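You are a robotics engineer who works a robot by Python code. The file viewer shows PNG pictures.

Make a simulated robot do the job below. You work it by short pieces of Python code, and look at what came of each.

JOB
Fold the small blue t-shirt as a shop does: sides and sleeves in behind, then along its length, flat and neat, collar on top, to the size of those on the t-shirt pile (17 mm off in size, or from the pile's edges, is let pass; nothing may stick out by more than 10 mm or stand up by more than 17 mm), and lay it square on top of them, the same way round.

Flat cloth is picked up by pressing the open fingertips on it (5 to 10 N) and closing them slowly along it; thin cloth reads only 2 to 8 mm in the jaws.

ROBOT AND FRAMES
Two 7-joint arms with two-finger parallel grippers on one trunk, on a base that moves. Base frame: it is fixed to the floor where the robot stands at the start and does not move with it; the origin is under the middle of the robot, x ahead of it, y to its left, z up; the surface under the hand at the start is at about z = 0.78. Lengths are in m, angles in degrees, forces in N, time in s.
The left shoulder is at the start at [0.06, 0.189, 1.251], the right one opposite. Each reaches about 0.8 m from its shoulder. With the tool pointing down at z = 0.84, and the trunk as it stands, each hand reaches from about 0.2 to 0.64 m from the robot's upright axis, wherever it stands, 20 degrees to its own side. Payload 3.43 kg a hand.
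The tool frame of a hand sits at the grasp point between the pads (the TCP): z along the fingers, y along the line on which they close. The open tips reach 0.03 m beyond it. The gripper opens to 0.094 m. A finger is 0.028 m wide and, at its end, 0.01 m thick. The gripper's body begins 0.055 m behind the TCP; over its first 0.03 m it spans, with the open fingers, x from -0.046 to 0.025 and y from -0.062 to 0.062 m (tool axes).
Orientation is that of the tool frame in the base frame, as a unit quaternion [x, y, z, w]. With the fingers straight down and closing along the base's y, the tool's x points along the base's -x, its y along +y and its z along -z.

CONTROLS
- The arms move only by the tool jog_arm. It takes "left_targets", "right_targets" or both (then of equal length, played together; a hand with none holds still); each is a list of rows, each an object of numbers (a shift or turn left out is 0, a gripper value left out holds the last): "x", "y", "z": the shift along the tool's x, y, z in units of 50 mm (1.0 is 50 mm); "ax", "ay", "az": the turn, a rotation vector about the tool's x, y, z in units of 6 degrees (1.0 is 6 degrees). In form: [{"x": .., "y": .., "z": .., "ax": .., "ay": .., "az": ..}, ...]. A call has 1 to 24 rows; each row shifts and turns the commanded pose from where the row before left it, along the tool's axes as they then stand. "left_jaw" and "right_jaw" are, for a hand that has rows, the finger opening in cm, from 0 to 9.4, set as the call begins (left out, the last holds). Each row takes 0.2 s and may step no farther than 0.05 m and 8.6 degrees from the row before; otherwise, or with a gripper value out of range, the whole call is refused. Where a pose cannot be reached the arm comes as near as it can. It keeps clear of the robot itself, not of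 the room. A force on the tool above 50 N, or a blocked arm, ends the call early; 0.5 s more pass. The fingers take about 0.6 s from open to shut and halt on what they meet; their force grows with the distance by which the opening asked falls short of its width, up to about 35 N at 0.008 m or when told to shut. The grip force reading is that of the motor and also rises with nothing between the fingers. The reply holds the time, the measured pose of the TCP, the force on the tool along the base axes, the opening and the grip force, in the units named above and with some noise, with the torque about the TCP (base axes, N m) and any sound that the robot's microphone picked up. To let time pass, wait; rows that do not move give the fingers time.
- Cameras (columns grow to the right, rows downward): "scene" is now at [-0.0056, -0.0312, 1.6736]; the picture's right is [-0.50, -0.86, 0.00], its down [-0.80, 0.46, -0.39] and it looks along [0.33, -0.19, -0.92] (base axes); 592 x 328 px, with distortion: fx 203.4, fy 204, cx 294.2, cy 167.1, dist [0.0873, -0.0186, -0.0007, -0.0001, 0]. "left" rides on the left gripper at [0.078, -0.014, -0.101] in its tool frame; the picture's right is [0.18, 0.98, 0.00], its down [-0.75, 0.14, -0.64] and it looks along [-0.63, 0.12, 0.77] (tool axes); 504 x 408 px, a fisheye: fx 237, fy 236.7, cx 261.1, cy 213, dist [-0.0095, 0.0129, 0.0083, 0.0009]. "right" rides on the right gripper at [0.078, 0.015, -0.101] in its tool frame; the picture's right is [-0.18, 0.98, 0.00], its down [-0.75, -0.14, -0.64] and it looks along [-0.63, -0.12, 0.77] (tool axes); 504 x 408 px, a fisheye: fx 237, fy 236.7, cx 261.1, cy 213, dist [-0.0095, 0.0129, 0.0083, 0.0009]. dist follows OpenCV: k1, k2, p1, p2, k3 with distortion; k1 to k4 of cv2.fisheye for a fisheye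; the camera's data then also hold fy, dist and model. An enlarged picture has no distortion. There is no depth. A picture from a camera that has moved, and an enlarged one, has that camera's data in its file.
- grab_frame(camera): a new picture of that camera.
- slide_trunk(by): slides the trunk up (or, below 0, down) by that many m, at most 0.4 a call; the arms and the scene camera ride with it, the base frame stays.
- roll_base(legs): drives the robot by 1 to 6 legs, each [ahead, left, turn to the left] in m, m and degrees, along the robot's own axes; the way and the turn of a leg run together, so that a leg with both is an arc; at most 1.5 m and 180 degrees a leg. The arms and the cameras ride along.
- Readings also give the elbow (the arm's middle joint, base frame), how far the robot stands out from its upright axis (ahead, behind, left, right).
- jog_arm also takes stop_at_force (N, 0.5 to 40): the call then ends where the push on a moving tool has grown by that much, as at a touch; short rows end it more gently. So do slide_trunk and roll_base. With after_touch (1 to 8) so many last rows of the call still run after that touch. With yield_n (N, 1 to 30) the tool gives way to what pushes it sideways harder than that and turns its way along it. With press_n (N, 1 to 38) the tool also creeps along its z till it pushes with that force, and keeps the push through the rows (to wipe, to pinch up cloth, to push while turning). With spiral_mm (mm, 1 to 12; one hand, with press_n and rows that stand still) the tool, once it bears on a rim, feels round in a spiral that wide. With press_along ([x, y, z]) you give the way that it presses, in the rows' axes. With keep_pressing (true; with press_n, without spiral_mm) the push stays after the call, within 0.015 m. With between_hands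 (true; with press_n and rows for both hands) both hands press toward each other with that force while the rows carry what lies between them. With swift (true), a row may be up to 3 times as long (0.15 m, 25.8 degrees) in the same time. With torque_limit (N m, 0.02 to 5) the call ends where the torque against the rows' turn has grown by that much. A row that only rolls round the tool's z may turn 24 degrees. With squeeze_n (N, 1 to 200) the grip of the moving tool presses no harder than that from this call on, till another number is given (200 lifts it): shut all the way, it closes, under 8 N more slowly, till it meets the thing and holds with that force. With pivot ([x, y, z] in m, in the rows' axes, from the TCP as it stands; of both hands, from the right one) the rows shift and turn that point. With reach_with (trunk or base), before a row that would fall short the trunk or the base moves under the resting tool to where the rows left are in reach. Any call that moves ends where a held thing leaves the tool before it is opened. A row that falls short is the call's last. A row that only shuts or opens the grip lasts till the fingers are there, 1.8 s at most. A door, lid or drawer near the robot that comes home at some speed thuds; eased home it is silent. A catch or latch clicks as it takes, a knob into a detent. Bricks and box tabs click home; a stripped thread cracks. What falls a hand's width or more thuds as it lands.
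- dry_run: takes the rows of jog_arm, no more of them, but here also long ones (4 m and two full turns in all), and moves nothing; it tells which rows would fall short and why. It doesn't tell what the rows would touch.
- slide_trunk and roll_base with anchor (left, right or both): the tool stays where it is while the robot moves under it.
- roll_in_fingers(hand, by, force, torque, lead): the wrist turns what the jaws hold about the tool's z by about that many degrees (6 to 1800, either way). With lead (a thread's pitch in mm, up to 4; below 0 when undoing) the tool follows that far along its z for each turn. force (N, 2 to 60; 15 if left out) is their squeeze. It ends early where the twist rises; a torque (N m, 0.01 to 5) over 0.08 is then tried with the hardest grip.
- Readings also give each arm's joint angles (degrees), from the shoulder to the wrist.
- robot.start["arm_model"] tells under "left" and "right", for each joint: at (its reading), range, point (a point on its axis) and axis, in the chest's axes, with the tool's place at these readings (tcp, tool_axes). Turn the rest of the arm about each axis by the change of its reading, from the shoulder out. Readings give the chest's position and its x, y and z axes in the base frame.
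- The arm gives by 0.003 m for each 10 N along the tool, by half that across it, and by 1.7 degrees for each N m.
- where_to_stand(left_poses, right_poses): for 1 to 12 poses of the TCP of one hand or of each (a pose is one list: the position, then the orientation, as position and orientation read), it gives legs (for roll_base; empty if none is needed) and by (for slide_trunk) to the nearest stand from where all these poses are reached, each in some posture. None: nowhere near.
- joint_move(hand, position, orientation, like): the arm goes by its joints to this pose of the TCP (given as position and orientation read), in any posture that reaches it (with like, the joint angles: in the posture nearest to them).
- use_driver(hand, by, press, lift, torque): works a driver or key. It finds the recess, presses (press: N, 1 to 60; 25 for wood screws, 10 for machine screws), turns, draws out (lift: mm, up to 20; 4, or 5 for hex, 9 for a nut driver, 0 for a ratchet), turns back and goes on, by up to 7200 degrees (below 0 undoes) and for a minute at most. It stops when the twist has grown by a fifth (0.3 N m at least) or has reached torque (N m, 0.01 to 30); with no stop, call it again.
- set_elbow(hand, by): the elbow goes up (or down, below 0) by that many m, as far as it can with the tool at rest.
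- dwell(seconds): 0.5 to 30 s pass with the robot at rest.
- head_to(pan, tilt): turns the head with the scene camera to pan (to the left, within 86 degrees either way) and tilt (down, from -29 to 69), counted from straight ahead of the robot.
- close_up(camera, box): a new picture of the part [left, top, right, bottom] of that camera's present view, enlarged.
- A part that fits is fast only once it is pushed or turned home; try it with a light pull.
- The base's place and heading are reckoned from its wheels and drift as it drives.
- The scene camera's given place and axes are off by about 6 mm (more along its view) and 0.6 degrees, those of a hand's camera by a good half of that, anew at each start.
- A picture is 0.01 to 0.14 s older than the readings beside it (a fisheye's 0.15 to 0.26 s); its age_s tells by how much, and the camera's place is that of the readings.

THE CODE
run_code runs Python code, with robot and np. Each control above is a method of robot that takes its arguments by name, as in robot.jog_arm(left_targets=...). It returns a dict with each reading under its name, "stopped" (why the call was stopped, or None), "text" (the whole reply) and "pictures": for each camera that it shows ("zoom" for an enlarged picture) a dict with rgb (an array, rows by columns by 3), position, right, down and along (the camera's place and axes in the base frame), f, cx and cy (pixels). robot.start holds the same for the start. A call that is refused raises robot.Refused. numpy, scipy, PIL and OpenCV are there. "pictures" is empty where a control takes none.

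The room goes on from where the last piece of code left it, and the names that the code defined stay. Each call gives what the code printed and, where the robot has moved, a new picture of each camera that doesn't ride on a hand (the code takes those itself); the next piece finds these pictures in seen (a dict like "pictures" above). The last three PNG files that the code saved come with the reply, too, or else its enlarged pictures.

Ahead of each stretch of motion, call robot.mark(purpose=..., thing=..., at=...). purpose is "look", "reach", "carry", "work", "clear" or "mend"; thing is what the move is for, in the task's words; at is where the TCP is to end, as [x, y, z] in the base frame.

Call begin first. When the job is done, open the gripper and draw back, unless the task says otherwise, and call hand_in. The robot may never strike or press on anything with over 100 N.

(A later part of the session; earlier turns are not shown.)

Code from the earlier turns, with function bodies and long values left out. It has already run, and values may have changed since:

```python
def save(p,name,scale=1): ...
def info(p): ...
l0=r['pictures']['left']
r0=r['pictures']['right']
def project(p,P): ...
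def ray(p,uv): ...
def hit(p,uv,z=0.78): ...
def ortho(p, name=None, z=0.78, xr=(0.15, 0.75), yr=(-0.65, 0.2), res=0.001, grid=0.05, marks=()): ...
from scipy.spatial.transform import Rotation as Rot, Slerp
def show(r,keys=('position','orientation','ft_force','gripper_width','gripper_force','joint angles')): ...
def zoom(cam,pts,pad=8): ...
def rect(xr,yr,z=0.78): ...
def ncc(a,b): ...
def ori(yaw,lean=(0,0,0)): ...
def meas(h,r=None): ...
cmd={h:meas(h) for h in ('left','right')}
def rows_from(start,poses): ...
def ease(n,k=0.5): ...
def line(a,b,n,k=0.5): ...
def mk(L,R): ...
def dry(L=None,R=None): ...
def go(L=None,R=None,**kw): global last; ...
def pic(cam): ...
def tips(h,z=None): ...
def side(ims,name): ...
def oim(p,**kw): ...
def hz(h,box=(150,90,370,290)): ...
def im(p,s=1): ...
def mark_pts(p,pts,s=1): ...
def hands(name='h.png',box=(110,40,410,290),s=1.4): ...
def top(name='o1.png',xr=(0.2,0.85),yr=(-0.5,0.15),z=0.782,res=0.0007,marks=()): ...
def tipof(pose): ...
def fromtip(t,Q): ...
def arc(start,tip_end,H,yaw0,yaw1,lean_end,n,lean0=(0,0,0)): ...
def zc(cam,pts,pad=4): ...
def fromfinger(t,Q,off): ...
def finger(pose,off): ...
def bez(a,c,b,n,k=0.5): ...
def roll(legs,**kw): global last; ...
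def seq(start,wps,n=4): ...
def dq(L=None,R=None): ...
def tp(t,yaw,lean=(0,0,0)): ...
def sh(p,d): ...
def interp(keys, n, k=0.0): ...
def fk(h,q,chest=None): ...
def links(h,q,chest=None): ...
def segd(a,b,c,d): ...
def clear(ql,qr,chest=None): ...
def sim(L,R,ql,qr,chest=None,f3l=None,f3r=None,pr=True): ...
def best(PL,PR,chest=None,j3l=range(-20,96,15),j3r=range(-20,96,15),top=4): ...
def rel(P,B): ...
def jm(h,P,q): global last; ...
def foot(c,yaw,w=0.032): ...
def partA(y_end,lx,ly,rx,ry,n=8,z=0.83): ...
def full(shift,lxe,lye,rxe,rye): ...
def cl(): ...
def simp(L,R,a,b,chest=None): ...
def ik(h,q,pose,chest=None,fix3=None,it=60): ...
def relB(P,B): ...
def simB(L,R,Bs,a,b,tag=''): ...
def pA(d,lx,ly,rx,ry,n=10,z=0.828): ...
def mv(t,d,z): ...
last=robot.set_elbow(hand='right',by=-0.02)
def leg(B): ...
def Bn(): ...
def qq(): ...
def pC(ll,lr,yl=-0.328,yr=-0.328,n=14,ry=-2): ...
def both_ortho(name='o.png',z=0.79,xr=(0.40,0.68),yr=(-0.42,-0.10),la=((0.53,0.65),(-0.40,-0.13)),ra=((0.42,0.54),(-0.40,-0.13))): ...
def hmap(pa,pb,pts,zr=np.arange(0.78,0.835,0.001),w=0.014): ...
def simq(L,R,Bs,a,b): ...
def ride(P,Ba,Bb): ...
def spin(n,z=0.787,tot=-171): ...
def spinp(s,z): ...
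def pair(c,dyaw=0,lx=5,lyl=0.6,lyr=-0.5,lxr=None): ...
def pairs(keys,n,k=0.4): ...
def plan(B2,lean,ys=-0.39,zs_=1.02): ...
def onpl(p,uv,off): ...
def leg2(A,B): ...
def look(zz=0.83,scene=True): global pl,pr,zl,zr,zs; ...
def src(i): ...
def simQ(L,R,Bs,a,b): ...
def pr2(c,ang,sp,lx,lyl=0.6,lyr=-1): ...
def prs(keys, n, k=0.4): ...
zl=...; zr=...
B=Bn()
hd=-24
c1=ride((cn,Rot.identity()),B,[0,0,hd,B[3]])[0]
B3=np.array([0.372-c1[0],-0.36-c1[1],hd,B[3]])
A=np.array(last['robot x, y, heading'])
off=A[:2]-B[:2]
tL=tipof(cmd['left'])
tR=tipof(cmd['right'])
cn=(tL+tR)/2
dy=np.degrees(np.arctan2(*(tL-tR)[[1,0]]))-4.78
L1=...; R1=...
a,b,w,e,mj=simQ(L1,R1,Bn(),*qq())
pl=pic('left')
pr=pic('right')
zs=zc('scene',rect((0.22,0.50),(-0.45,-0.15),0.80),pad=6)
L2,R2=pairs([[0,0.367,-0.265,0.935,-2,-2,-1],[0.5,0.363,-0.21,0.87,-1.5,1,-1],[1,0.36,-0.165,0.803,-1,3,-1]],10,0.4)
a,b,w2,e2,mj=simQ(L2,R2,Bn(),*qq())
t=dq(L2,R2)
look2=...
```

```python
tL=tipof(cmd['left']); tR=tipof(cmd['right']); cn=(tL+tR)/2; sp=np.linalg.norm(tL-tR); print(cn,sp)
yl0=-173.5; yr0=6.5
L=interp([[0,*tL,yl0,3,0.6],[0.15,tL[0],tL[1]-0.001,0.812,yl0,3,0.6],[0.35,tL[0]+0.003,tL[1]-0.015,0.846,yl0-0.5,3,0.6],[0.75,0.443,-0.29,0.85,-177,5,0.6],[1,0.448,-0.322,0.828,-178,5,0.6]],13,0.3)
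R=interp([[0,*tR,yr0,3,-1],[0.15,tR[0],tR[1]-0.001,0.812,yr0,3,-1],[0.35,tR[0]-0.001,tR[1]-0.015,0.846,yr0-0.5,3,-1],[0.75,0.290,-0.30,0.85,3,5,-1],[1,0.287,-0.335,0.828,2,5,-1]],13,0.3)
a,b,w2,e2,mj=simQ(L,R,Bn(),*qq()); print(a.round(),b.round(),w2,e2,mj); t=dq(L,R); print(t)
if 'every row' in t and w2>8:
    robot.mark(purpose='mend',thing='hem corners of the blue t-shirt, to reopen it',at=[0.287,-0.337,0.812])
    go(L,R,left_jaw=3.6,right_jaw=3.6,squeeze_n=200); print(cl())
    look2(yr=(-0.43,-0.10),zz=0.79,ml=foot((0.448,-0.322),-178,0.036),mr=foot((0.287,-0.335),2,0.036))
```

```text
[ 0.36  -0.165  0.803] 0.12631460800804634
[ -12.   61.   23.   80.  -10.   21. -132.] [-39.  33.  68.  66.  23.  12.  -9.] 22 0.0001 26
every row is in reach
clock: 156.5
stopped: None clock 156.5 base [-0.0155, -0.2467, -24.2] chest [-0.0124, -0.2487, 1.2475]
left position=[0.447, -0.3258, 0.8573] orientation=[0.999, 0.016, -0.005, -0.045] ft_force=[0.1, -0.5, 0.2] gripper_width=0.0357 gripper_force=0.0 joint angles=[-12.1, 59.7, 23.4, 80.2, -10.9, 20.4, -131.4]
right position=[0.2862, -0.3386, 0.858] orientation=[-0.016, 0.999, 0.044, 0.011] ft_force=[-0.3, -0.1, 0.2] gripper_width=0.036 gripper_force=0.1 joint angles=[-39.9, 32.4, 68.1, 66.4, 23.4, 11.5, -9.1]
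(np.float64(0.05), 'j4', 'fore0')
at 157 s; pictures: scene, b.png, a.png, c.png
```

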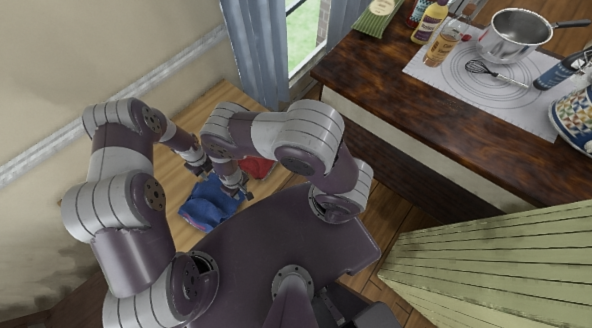

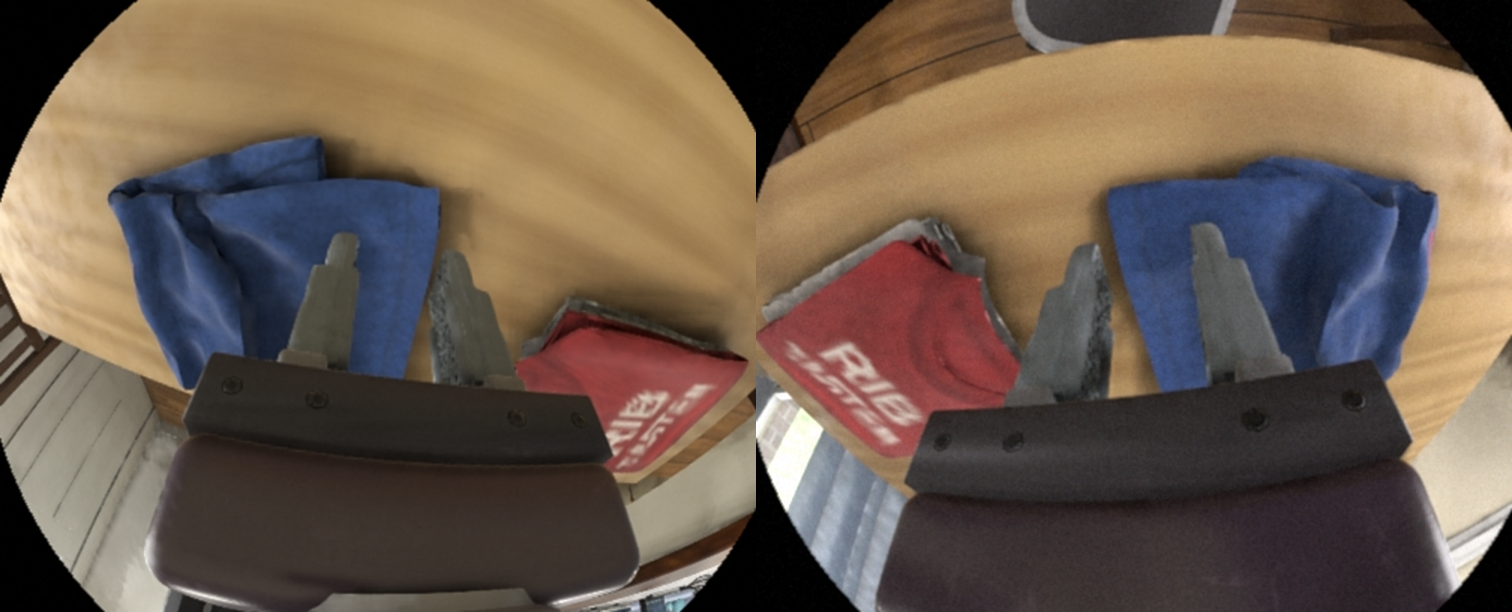

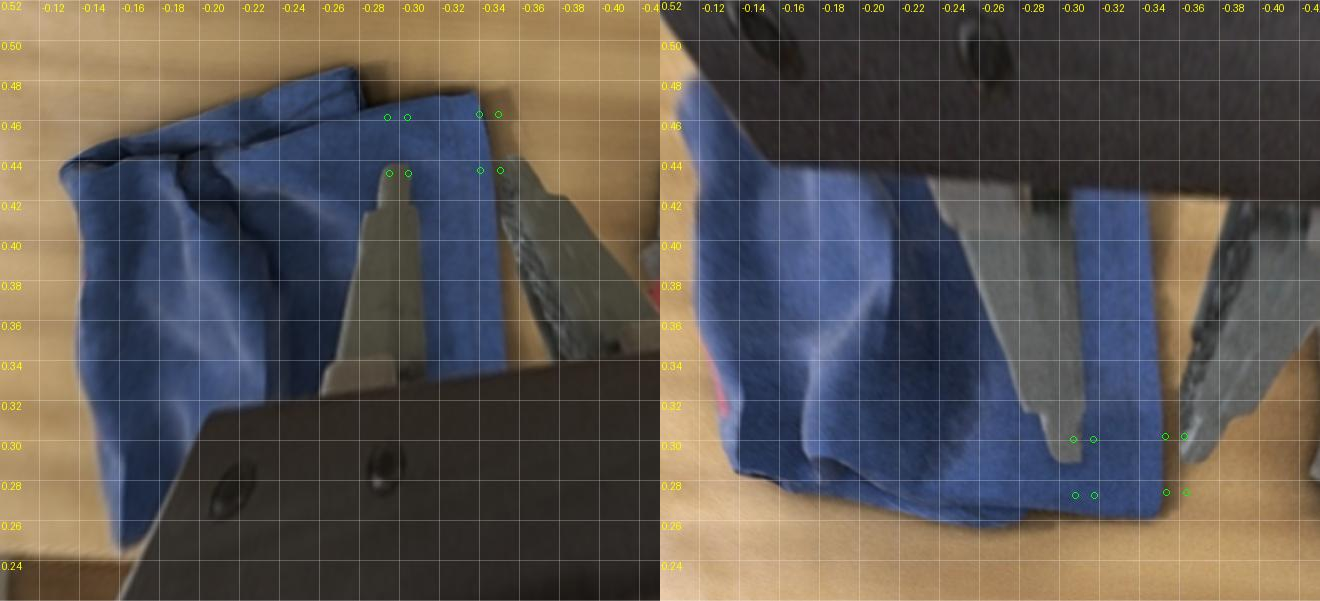

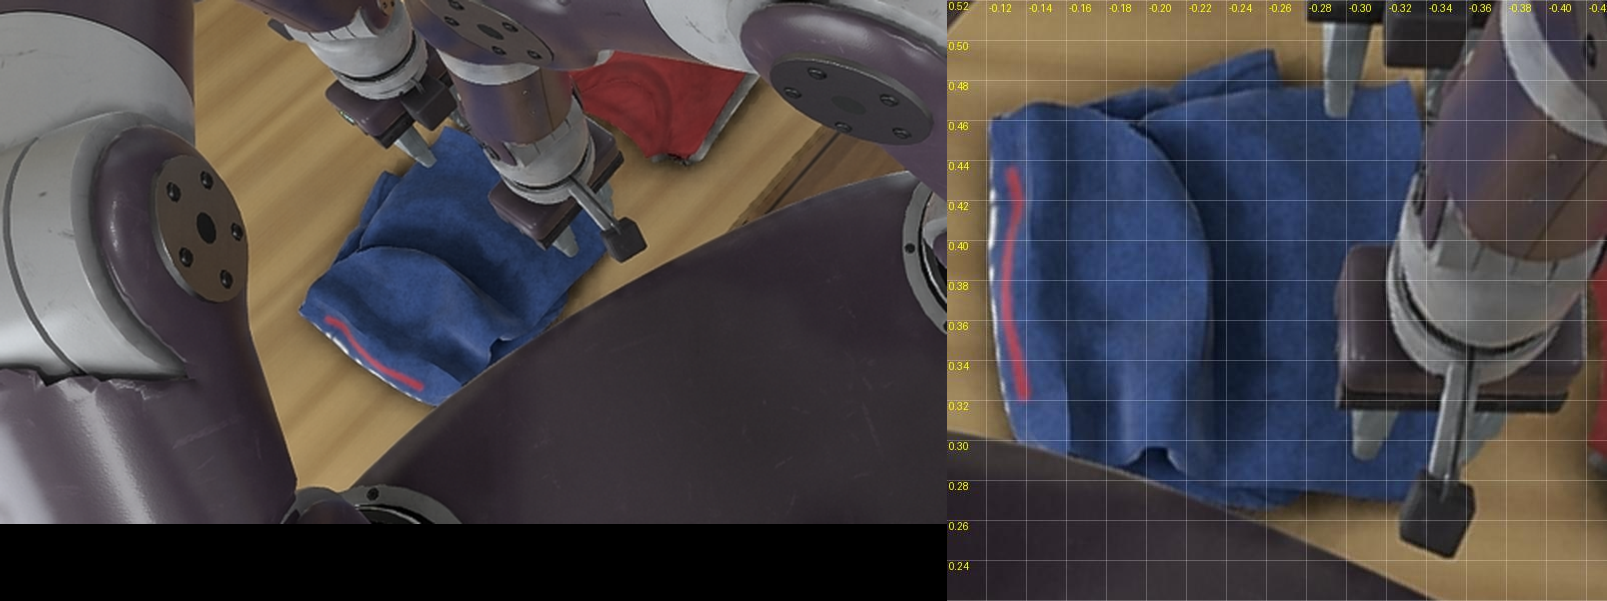

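```python
gL=tp((0.449,-0.330,0.787),-173,(5,0.6,0)); gR=tp((0.285,-0.338,0.787),2,(5,-1,0))
go(line(cmd['left'],gL,4,0.8),line(cmd['right'],gR,4,0.8))
go([cmd['left']]*6,[cmd['right']]*6,press_n=6)
print(last['left_ft_force'],last['right_ft_force'])
if min(last['left_ft_force'][2],last['right_ft_force'][2])>3.5:
    go([cmd['left']]*8,[cmd['right']]*8,press_n=7,left_jaw=0,right_jaw=0,squeeze_n=7)
side([im(hz('left',(170,90,330,230)),1.4),im(hz('right',(200,90,360,230)),1.4)],'c.png')
side([im(pic('left'),1.5),im(pic('right'),1.5)],'b.png')
```

```text
clock: 158.4
stopped: None clock 158.4 base [-0.0155, -0.2466, -24.2] chest [-0.0127, -0.2486, 1.2475]
left position=[0.4484, -0.333, 0.8172] orientation=[0.997, 0.058, -0.001, -0.046] ft_force=[-0.1, -0.4, 0.2] gripper_width=0.0357 gripper_force=0.1 joint angles=[-12.9, 67.6, 22.8, 73.1, -11.5, 20.3, -125.1]
right position=[0.2847, -0.3412, 0.8174] orientation=[-0.016, 0.999, 0.044, 0.011] ft_force=[-0.2, 0.0, 0.0] gripper_width=0.036 gripper_force=0.1 joint angles=[-39.5, 40.4, 69.9, 58.1, 26.5, 10.1, -12.7]
clock: 159.8
stopped: None clock 159.8 base [-0.0156, -0.2467, -24.2] chest [-0.0138, -0.2483, 1.2472]
left position=[0.4486, -0.3328, 0.8106] orientation=[0.997, 0.057, -0.002, -0.045] ft_force=[-1.8, -1.1, 6.8] gripper_width=0.0357 gripper_force=0.2 joint angles=[-12.7, 69.1, 22.5, 71.9, -11.3, 20.2, -125.7]
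right position=[0.2843, -0.3402, 0.8107] orientation=[-0.016, 0.999, 0.043, 0.012] ft_force=[-0.1, 0.4, 6.5] gripper_width=0.0357 gripper_force=0.0 joint angles=[-39.7, 42.3, 69.7, 56.6, 26.7, 9.9, -12.8]
[-1.8, -1.1, 6.8] [-0.1, 0.4, 6.5]
clock: 164.2
stopped: None clock 164.2 base [-0.0155, -0.2466, -24.2] chest [-0.0138, -0.248, 1.247]
left position=[0.4494, -0.3331, 0.8117] orientation=[0.997, 0.06, -0.003, -0.044] ft_force=[0.2, -0.2, 7.1] gripper_width=0.0136 gripper_force=5.0 joint angles=[-12.7, 69.0, 22.4, 72.0, -10.6, 20.3, -126.1]
right position=[0.2853, -0.34, 0.8112] orientation=[-0.016, 0.999, 0.048, 0.013] ft_force=[-0.5, 1.4, 7.5] gripper_width=0.0081 gripper_force=5.9 joint angles=[-39.3, 41.6, 71.2, 55.1, 28.4, 10.5, -14.8]
at 165 s; pictures: scene, c.png, b.png
```

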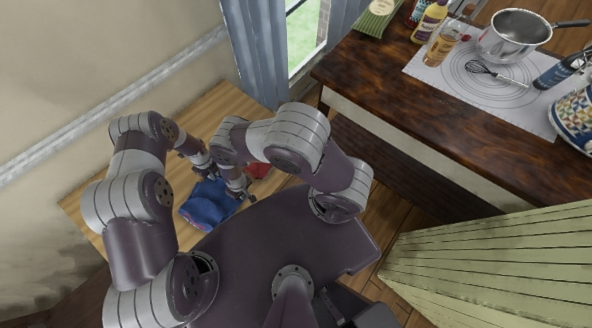

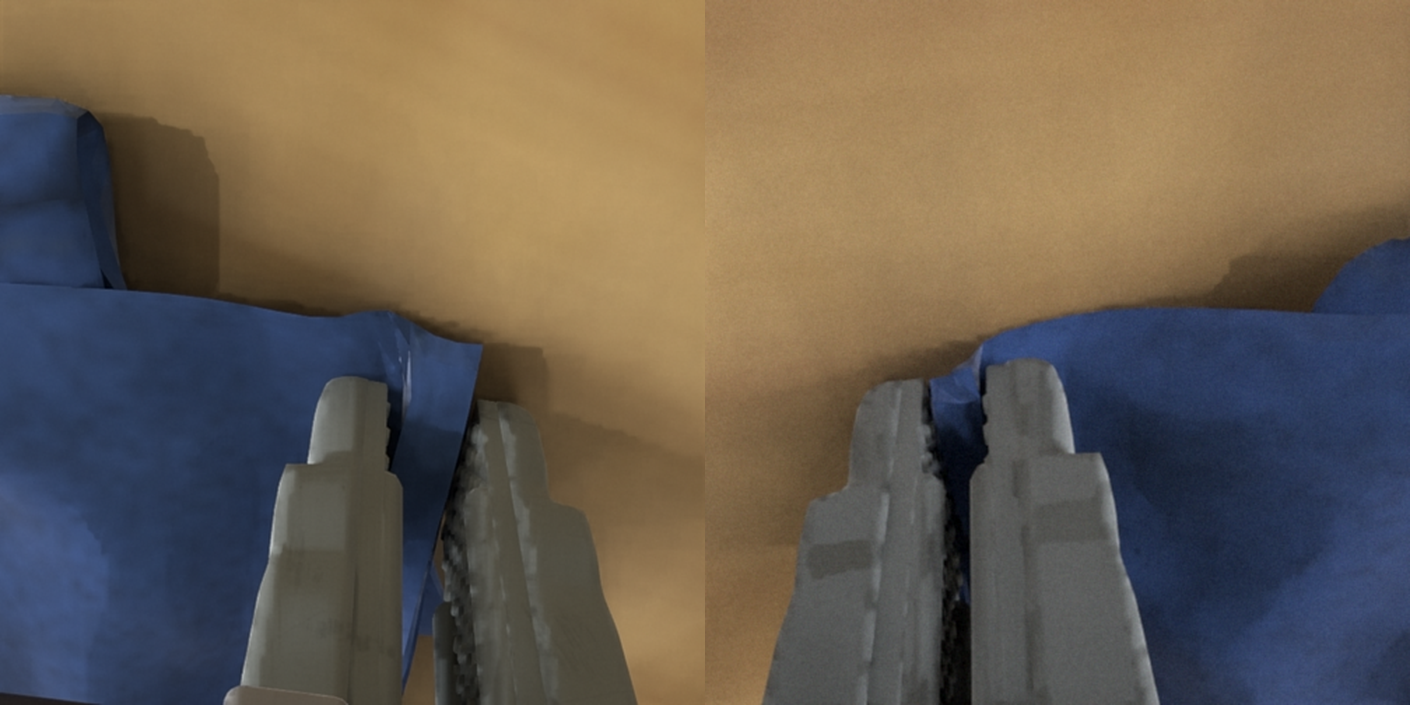

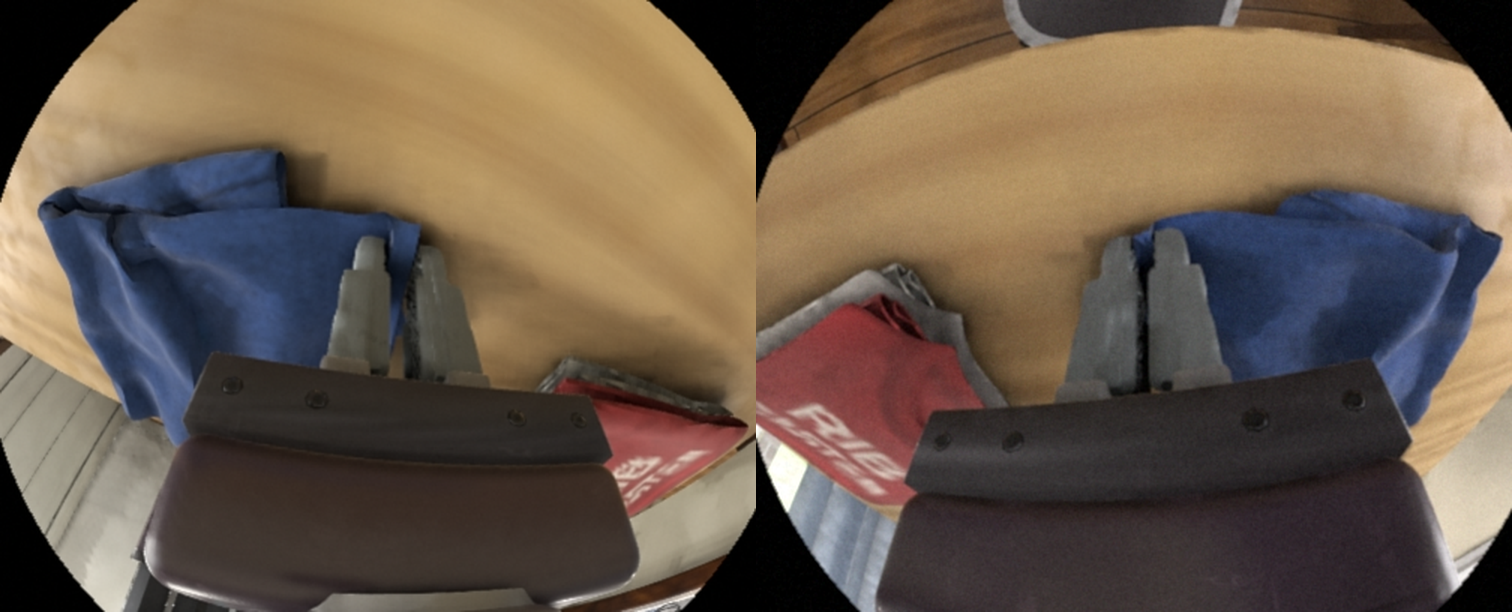

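```python
go([cmd['left']]*4,[cmd['right']]*4,press_n=5,left_jaw=0,right_jaw=0,squeeze_n=25)
side([im(hz('left',(200,110,310,220)),1.4),im(hz('right',(210,110,320,220)),1.4)],'c.png')
tL=tipof(cmd['left']); tR=tipof(cmd['right']); print(tL,tR)
def planB(n1=14):
    L=interp([[0,*tL,-173,5,0.6],[0.18,tL[0],tL[1]+0.002,0.805,-174,5,0.6],[0.45,tL[0]+0.001,tL[1]+0.04,0.85,-175,4,0.6],[1,0.448,-0.185,0.885,-176,3,0.6]],n1,0.4)
    R=interp([[0,*tR,2,5,-1],[0.18,tR[0],tR[1]+0.002,0.805,2,5,-1],[0.45,tR[0]+0.001,tR[1]+0.04,0.85,2,4,-1],[1,0.286,-0.19,0.885,2,3,-1]],n1,0.4)
    return L,R
L,R=planB(); a,b,w2,e2,mj=simQ(L,R,Bn(),*qq()); print(a.round(),b.round(),w2,e2,mj); print(dq(L,R))
```

```text
clock: 169.0
stopped: None clock 169.0 base [-0.0155, -0.2466, -24.2] chest [-0.0135, -0.2482, 1.247]
left position=[0.4496, -0.3328, 0.8139] orientation=[0.997, 0.058, -0.001, -0.044] ft_force=[0.4, 0.1, 5.6] gripper_width=0.0041 gripper_force=19.9 joint angles=[-12.7, 68.4, 22.6, 72.5, -11.0, 20.1, -125.9]
right position=[0.2851, -0.34, 0.8113] orientation=[-0.016, 0.999, 0.044, 0.012] ft_force=[-0.8, -1.2, 7.5] gripper_width=0.0038 gripper_force=21.9 joint angles=[-39.7, 42.1, 69.8, 56.6, 26.9, 9.9, -12.9]
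[ 0.44938691 -0.33016959  0.7840163 ] [ 0.28577681 -0.33735201  0.78142476]
[   8.   43.   29.   99.  -15.   11. -145.] [-61.  38.  48.  71.   5.  22.  30.] 15 0.0001 25
every row is in reach
at 169 s; pictures: scene, c.png
```

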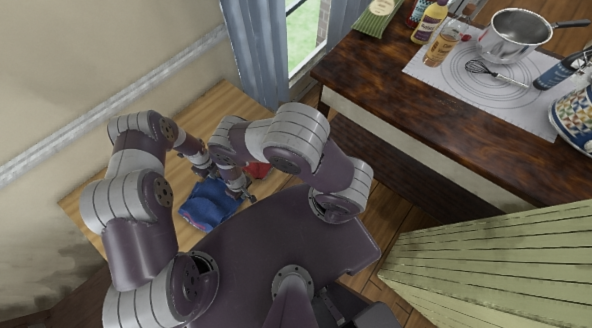

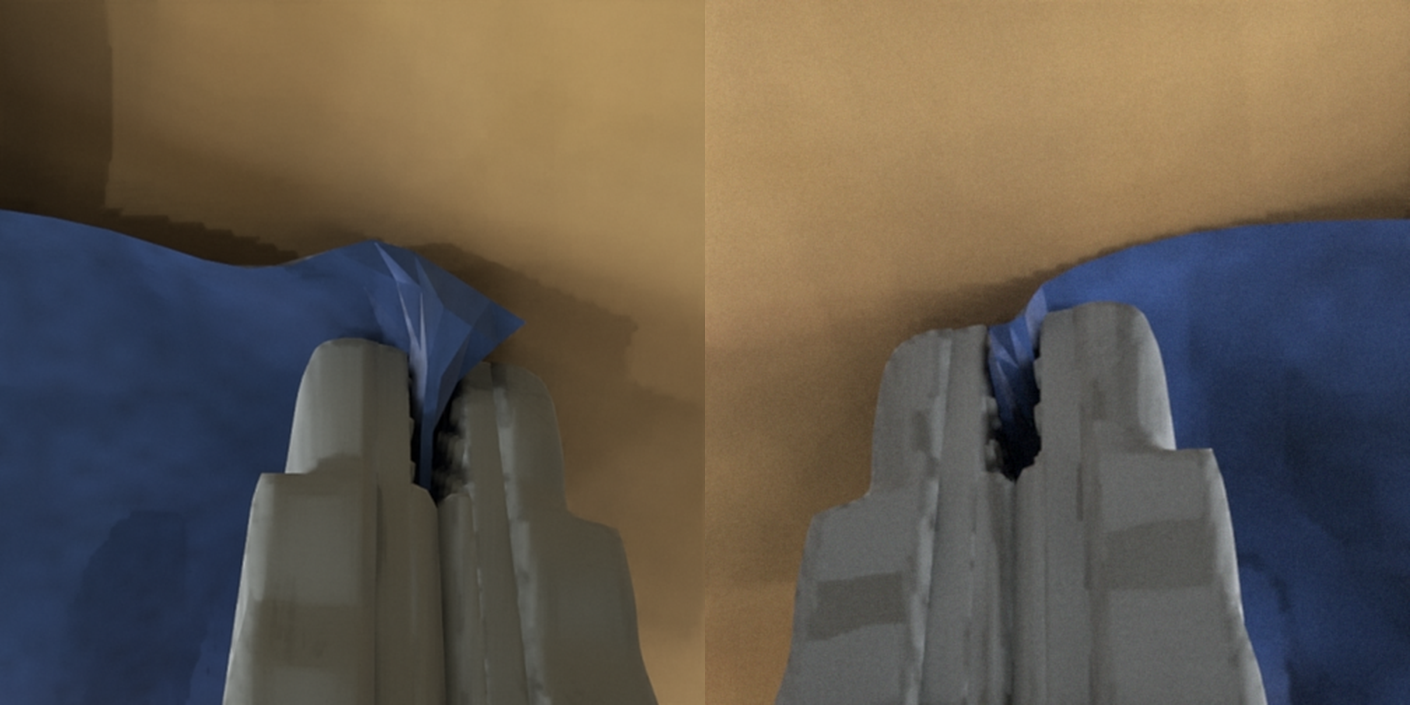

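```python
L=interp([[0,*tL,-173,5,0.6],[0.25,tL[0],tL[1]+0.002,0.808,-174,5,0.6],[0.6,tL[0]+0.001,tL[1]+0.025,0.855,-175,4,0.6],[1,0.449,-0.262,0.89,-176,3,0.6]],10,0.4)
R=interp([[0,*tR,2,5,-1],[0.25,tR[0],tR[1]+0.002,0.808,2,5,-1],[0.6,tR[0]+0.001,tR[1]+0.025,0.855,2,4,-1],[1,0.286,-0.267,0.89,2,3,-1]],10,0.4)
go(L,R)
pl=pic('left'); pr=pic('right'); side([im(pl,1.5),im(pr,1.5)],'b.png')
side([im(hz('left',(150,70,330,230)),1.4),im(hz('right',(200,70,380,230)),1.4)],'c.png')
side([oim(pl,z=0.0,xr=(-0.7,0.9),yr=(-0.5,1.1),res=0.0025,grid=0.1),oim(pl,z=0.45,xr=(-0.7,0.9),yr=(-0.5,1.1),res=0.0025,grid=0.1)],'a.png')
```

```text
clock: 171.6
stopped: None clock 171.6 base [-0.0155, -0.2467, -24.2] chest [-0.0128, -0.248, 1.2472]
left position=[0.4484, -0.2626, 0.9171] orientation=[0.999, 0.037, -0.005, -0.028] ft_force=[-0.2, -0.4, 0.0] gripper_width=0.0041 gripper_force=19.5 joint angles=[-3.3, 45.2, 26.4, 94.3, -9.2, 16.3, -139.3]
right position=[0.2853, -0.2691, 0.918] orientation=[-0.018, 0.999, 0.029, 0.006] ft_force=[0.0, -0.1, -0.3] gripper_width=0.0038 gripper_force=21.6 joint angles=[-51.5, 29.0, 55.0, 77.2, 9.0, 16.8, 16.6]
at 172 s; pictures: scene, b.png, c.png, a.png
```

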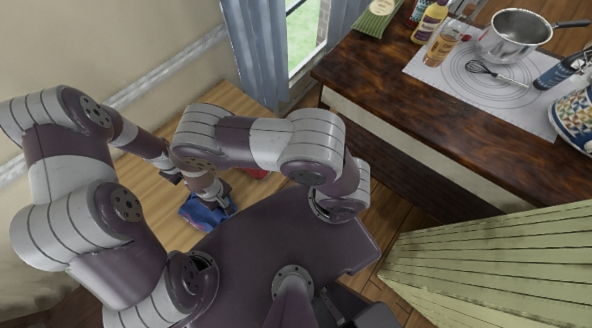

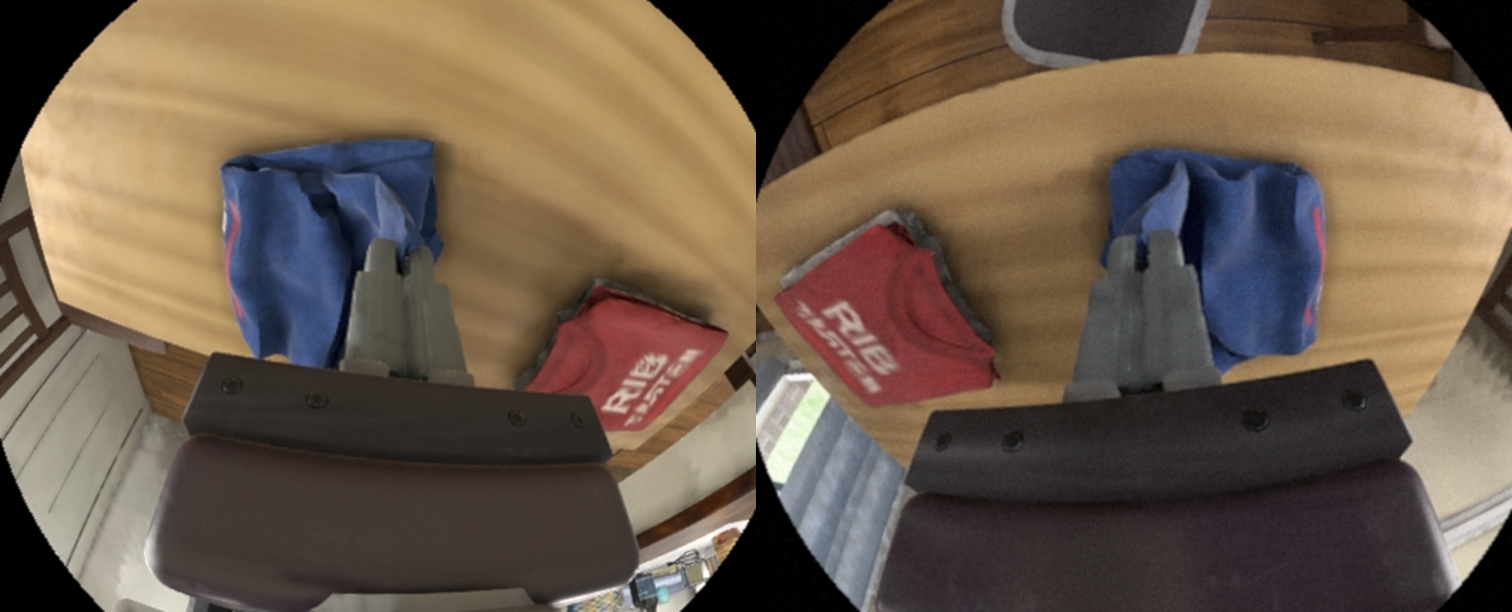

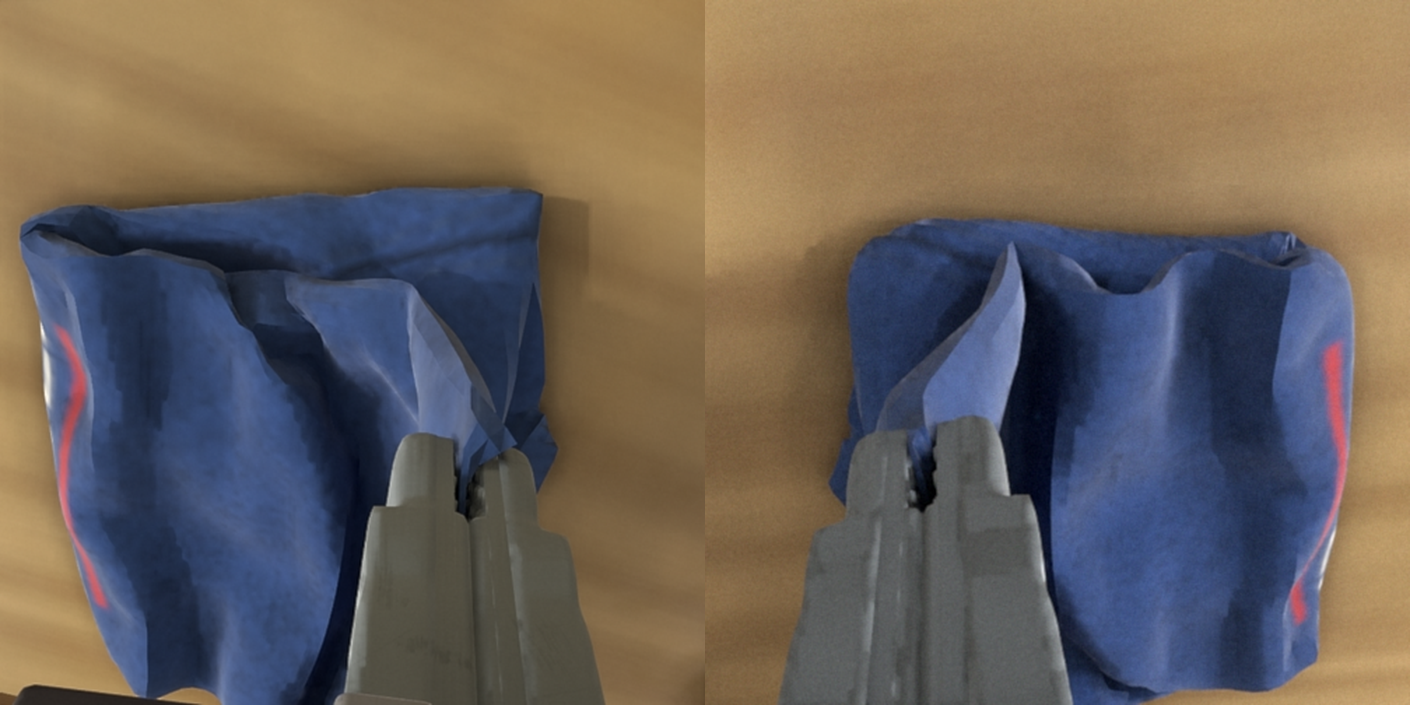

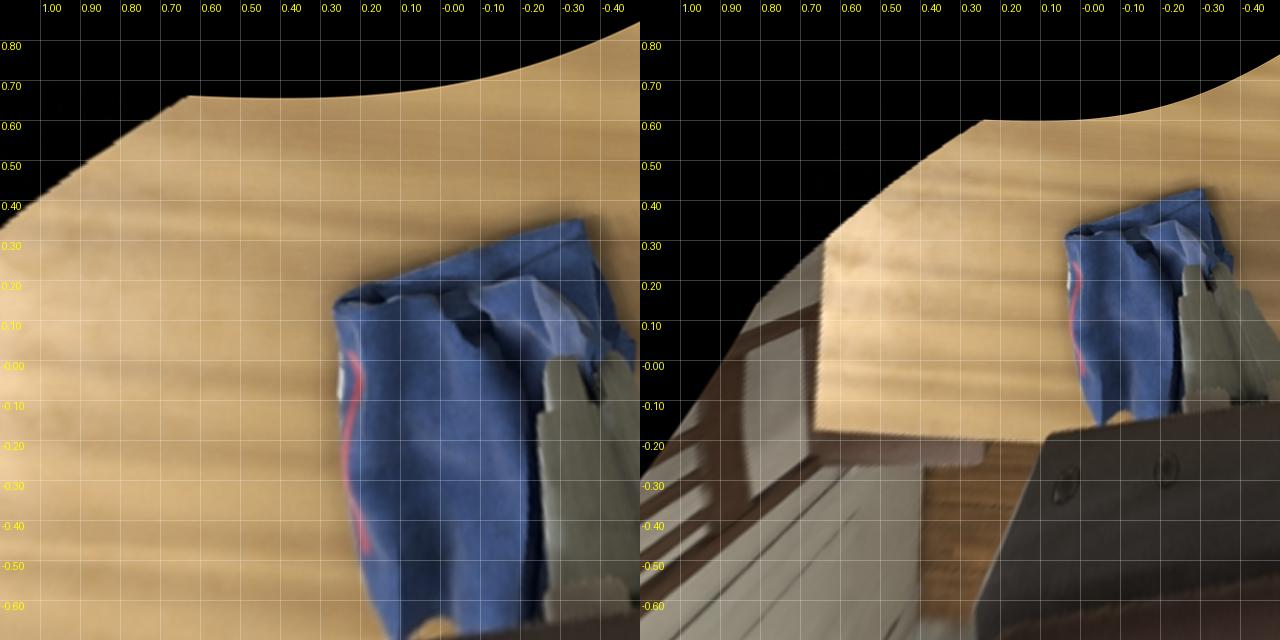

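```python
kw=dict(xr=(-0.5,0.6),yr=(-0.6,0.8),res=0.002,grid=0.1)
side([oim(pr,z=0.0,**kw),oim(pr,z=0.45,**kw)],'a.png')
side([oim(l0,z=0.45,**kw),oim(r0,z=0.45,**kw)],'b.png')
side([im(l0,1.4),im(r0,1.4)],'c.png'); print(robot.start['text'][:900] if 'text' in robot.start else robot.start.keys())
```

```text
clock: 0.0
left_position: [0.4495, 0.075, 1.012]
left_orientation: [-0.002, 1.0, -0.001, 0.001]
left_ft_force: [0.0, 0.0, 0.0]
left_ft_torque: [0.0, 0.0, 0.0]
left_gripper_width: 0.094
left_gripper_force: 0.1
left_joint angles: [-16.3, 34.6, 22.6, 93.9, 0.0, 28.6, 16.4]
left_elbow: [0.293, 0.1211, 1.438]
right_position: [0.3189, -0.2675, 1.0476]
right_orientation: [-0.003, 1.0, -0.001, 0.002]
right_ft_force: [0.0, 0.0, 0.0]
right_ft_torque: [0.0, 0.0, 0.0]
right_gripper_width: 0.094
right_gripper_force: 0.0
right_joint angles: [16.9, 1.6, 43.9, 114.3, -0.1, 19.7, -17.0]
right_elbow: [0.196, -0.23, 1.496]
trunk travel left (down, up): [-0.823, 0.167]
robot x, y, heading: [0.003, 0.0014, -0.3]
stands out: [0.5, 0.23, 0.27, 0.33]
chest position: [0.0021, -0.0006, 1.2504]
chest axes: [[1.0, 0.0, -0.0015], [0.0, 1.0, 0.0006], [0.0015, -0.0006, 1.0]]
head pan, tilt: [-30.2, 67.2]
at 172 s; pictures: a.png, b.png, c.png
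```

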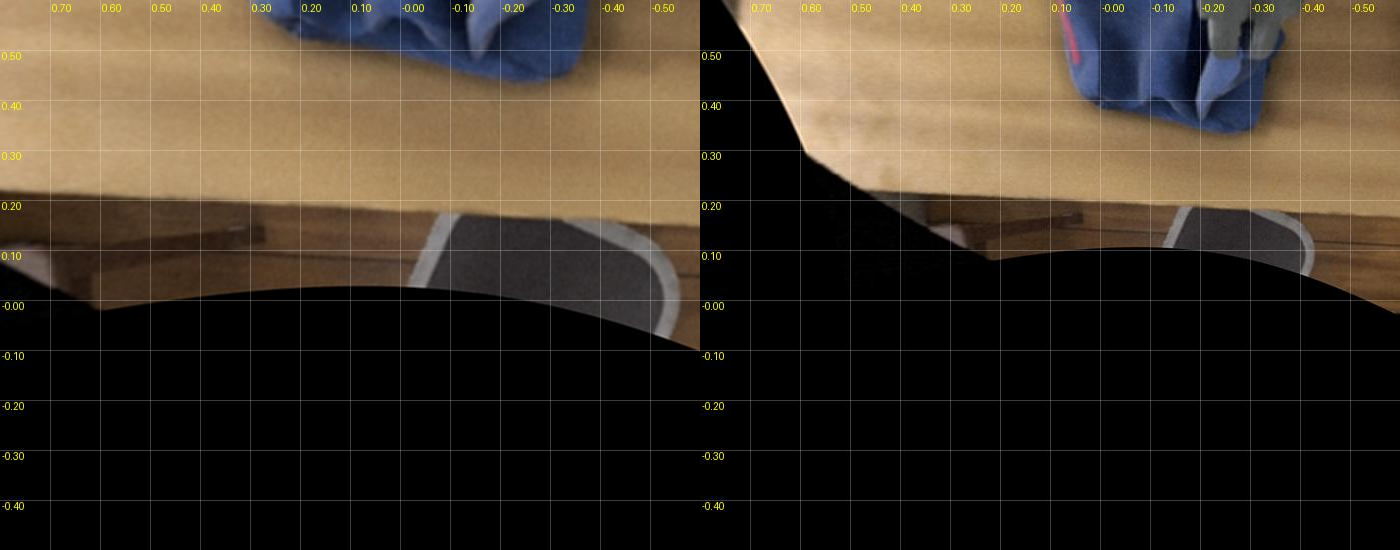

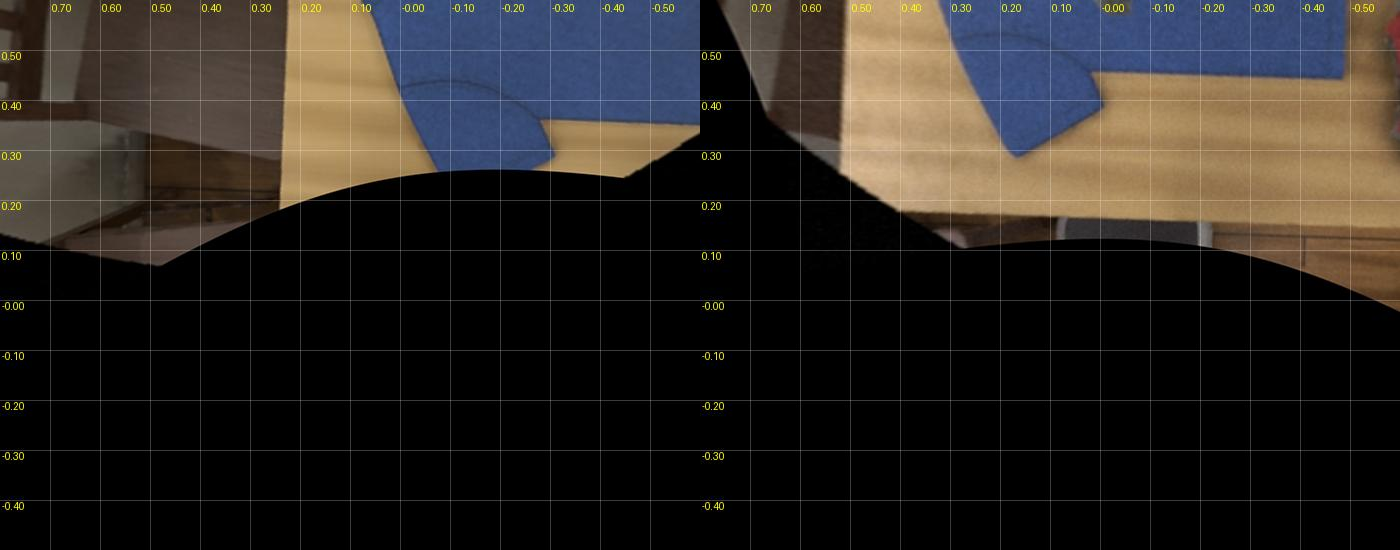

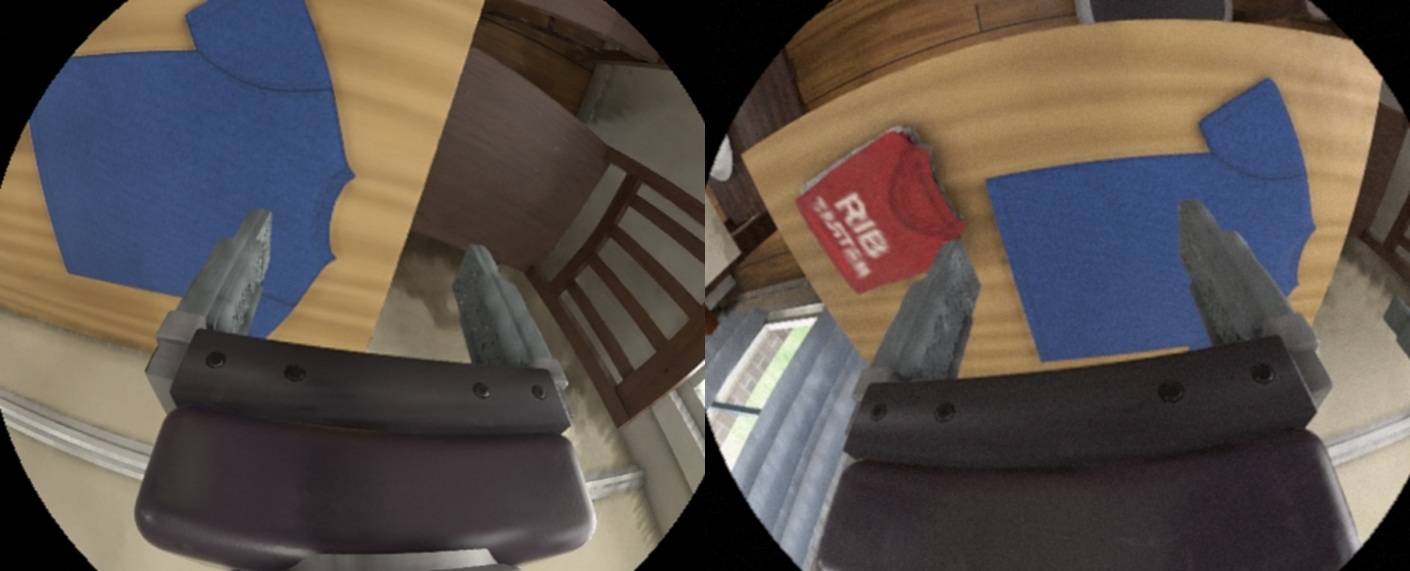

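```python
B=Bn()
for B4 in ([-0.02,-0.07,-10],[-0.02,-0.06,-14],[-0.03,-0.07,-6]):
    B4=np.array([*B4,B[3]]); Ls=ride(cmd['left'],B,B4); Rs=ride(cmd['right'],B,B4); print(B4,tipof(Ls).round(3),tipof(Rs).round(3))
    for lx in (3,-5):
        L=line(Ls,tp((0.436,0.105,0.795),-175,(lx,0.6,0)),10); R=line(Rs,tp((0.274,0.095,0.795),4,(lx,-1,0)),10)
        a,b,w2,e2,mj=simQ(L,R,B4,*qq()); print('  ',lx,a.round(),b.round(),w2,e2,mj)
```

```text
[ -0.02    -0.07   -10.       1.2472] [0.431 0.03  0.89 ] [ 0.274 -0.015  0.89 ]
   3 [   8.   61.   28.   83.  -20.    9. -153.] [-63.  61.  41.  52.   3.  23.  46.] 10 0.0001 18
   -5 [   9.   39.   95.   13.    0.   34. -172.] [-65.  67.  36.  46.  -6.  35.  56.] -15 0.029 0
[ -0.02    -0.06   -14.       1.2472] [0.437 0.008 0.89 ] [ 0.277 -0.026  0.89 ]
   3 [  11.   59.   31.   84.  -25.    7. -148.] [-65.  62.  41.  51.   3.  24.  44.] 13 0.0001 24
   -5 [  12.   36.   95.   19.    1.   31. -172.] [-67.  67.  36.  46.  -6.  35.  55.] -1 0.028 0
[-0.03   -0.07   -6.      1.2472] [0.413 0.061 0.89 ] [0.26  0.005 0.89 ]
   3 [   3.   64.   24.   80.  -14.   13. -159.] [-59.  60.  42.  52.   3.  23.  46.] 7 0.0001 13
   -5 [   4.   45.   93.    2.    1.   40. -172.] [-61.  66.  37.  47.  -6.  34.  57.] -36 0.0268 0
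at 172 s; pictures: none, as the robot has not moved
```

```python
B4=np.array([-0.02,-0.065,-12,B[3]]); A=np.array(last['robot x, y, heading']); off=A[:2]-B[:2]
robot.mark(purpose='mend',thing='blue t-shirt, opening its length fold',at=[0.274,0.095,0.825])
roll([leg([B4[0]+off[0],B4[1]+off[1],B4[2]])])
look2(xr=(0.2,0.54),yr=(-0.36,0.06),zz=0.785,res=0.0006)
```

```text
clock: 173.8
stopped: None clock 173.8 base [-0.024, -0.0636, -11.5] chest [-0.0217, -0.0626, 1.2471]
left position=[0.4314, 0.024, 0.9174] orientation=[0.989, 0.147, -0.008, -0.025] ft_force=[0.1, -0.3, -0.3] gripper_width=0.0041 gripper_force=18.6 joint angles=[-3.3, 45.2, 26.3, 94.3, -8.5, 16.3, -140.1]
right position=[0.2736, -0.0172, 0.9174] orientation=[-0.128, 0.991, 0.025, 0.002] ft_force=[-0.4, 0.0, -0.8] gripper_width=0.0038 gripper_force=21.2 joint angles=[-51.8, 29.5, 54.5, 77.1, 7.7, 17.1, 18.2]
at 174 s; pictures: scene, b.png, a.png, c.png
```

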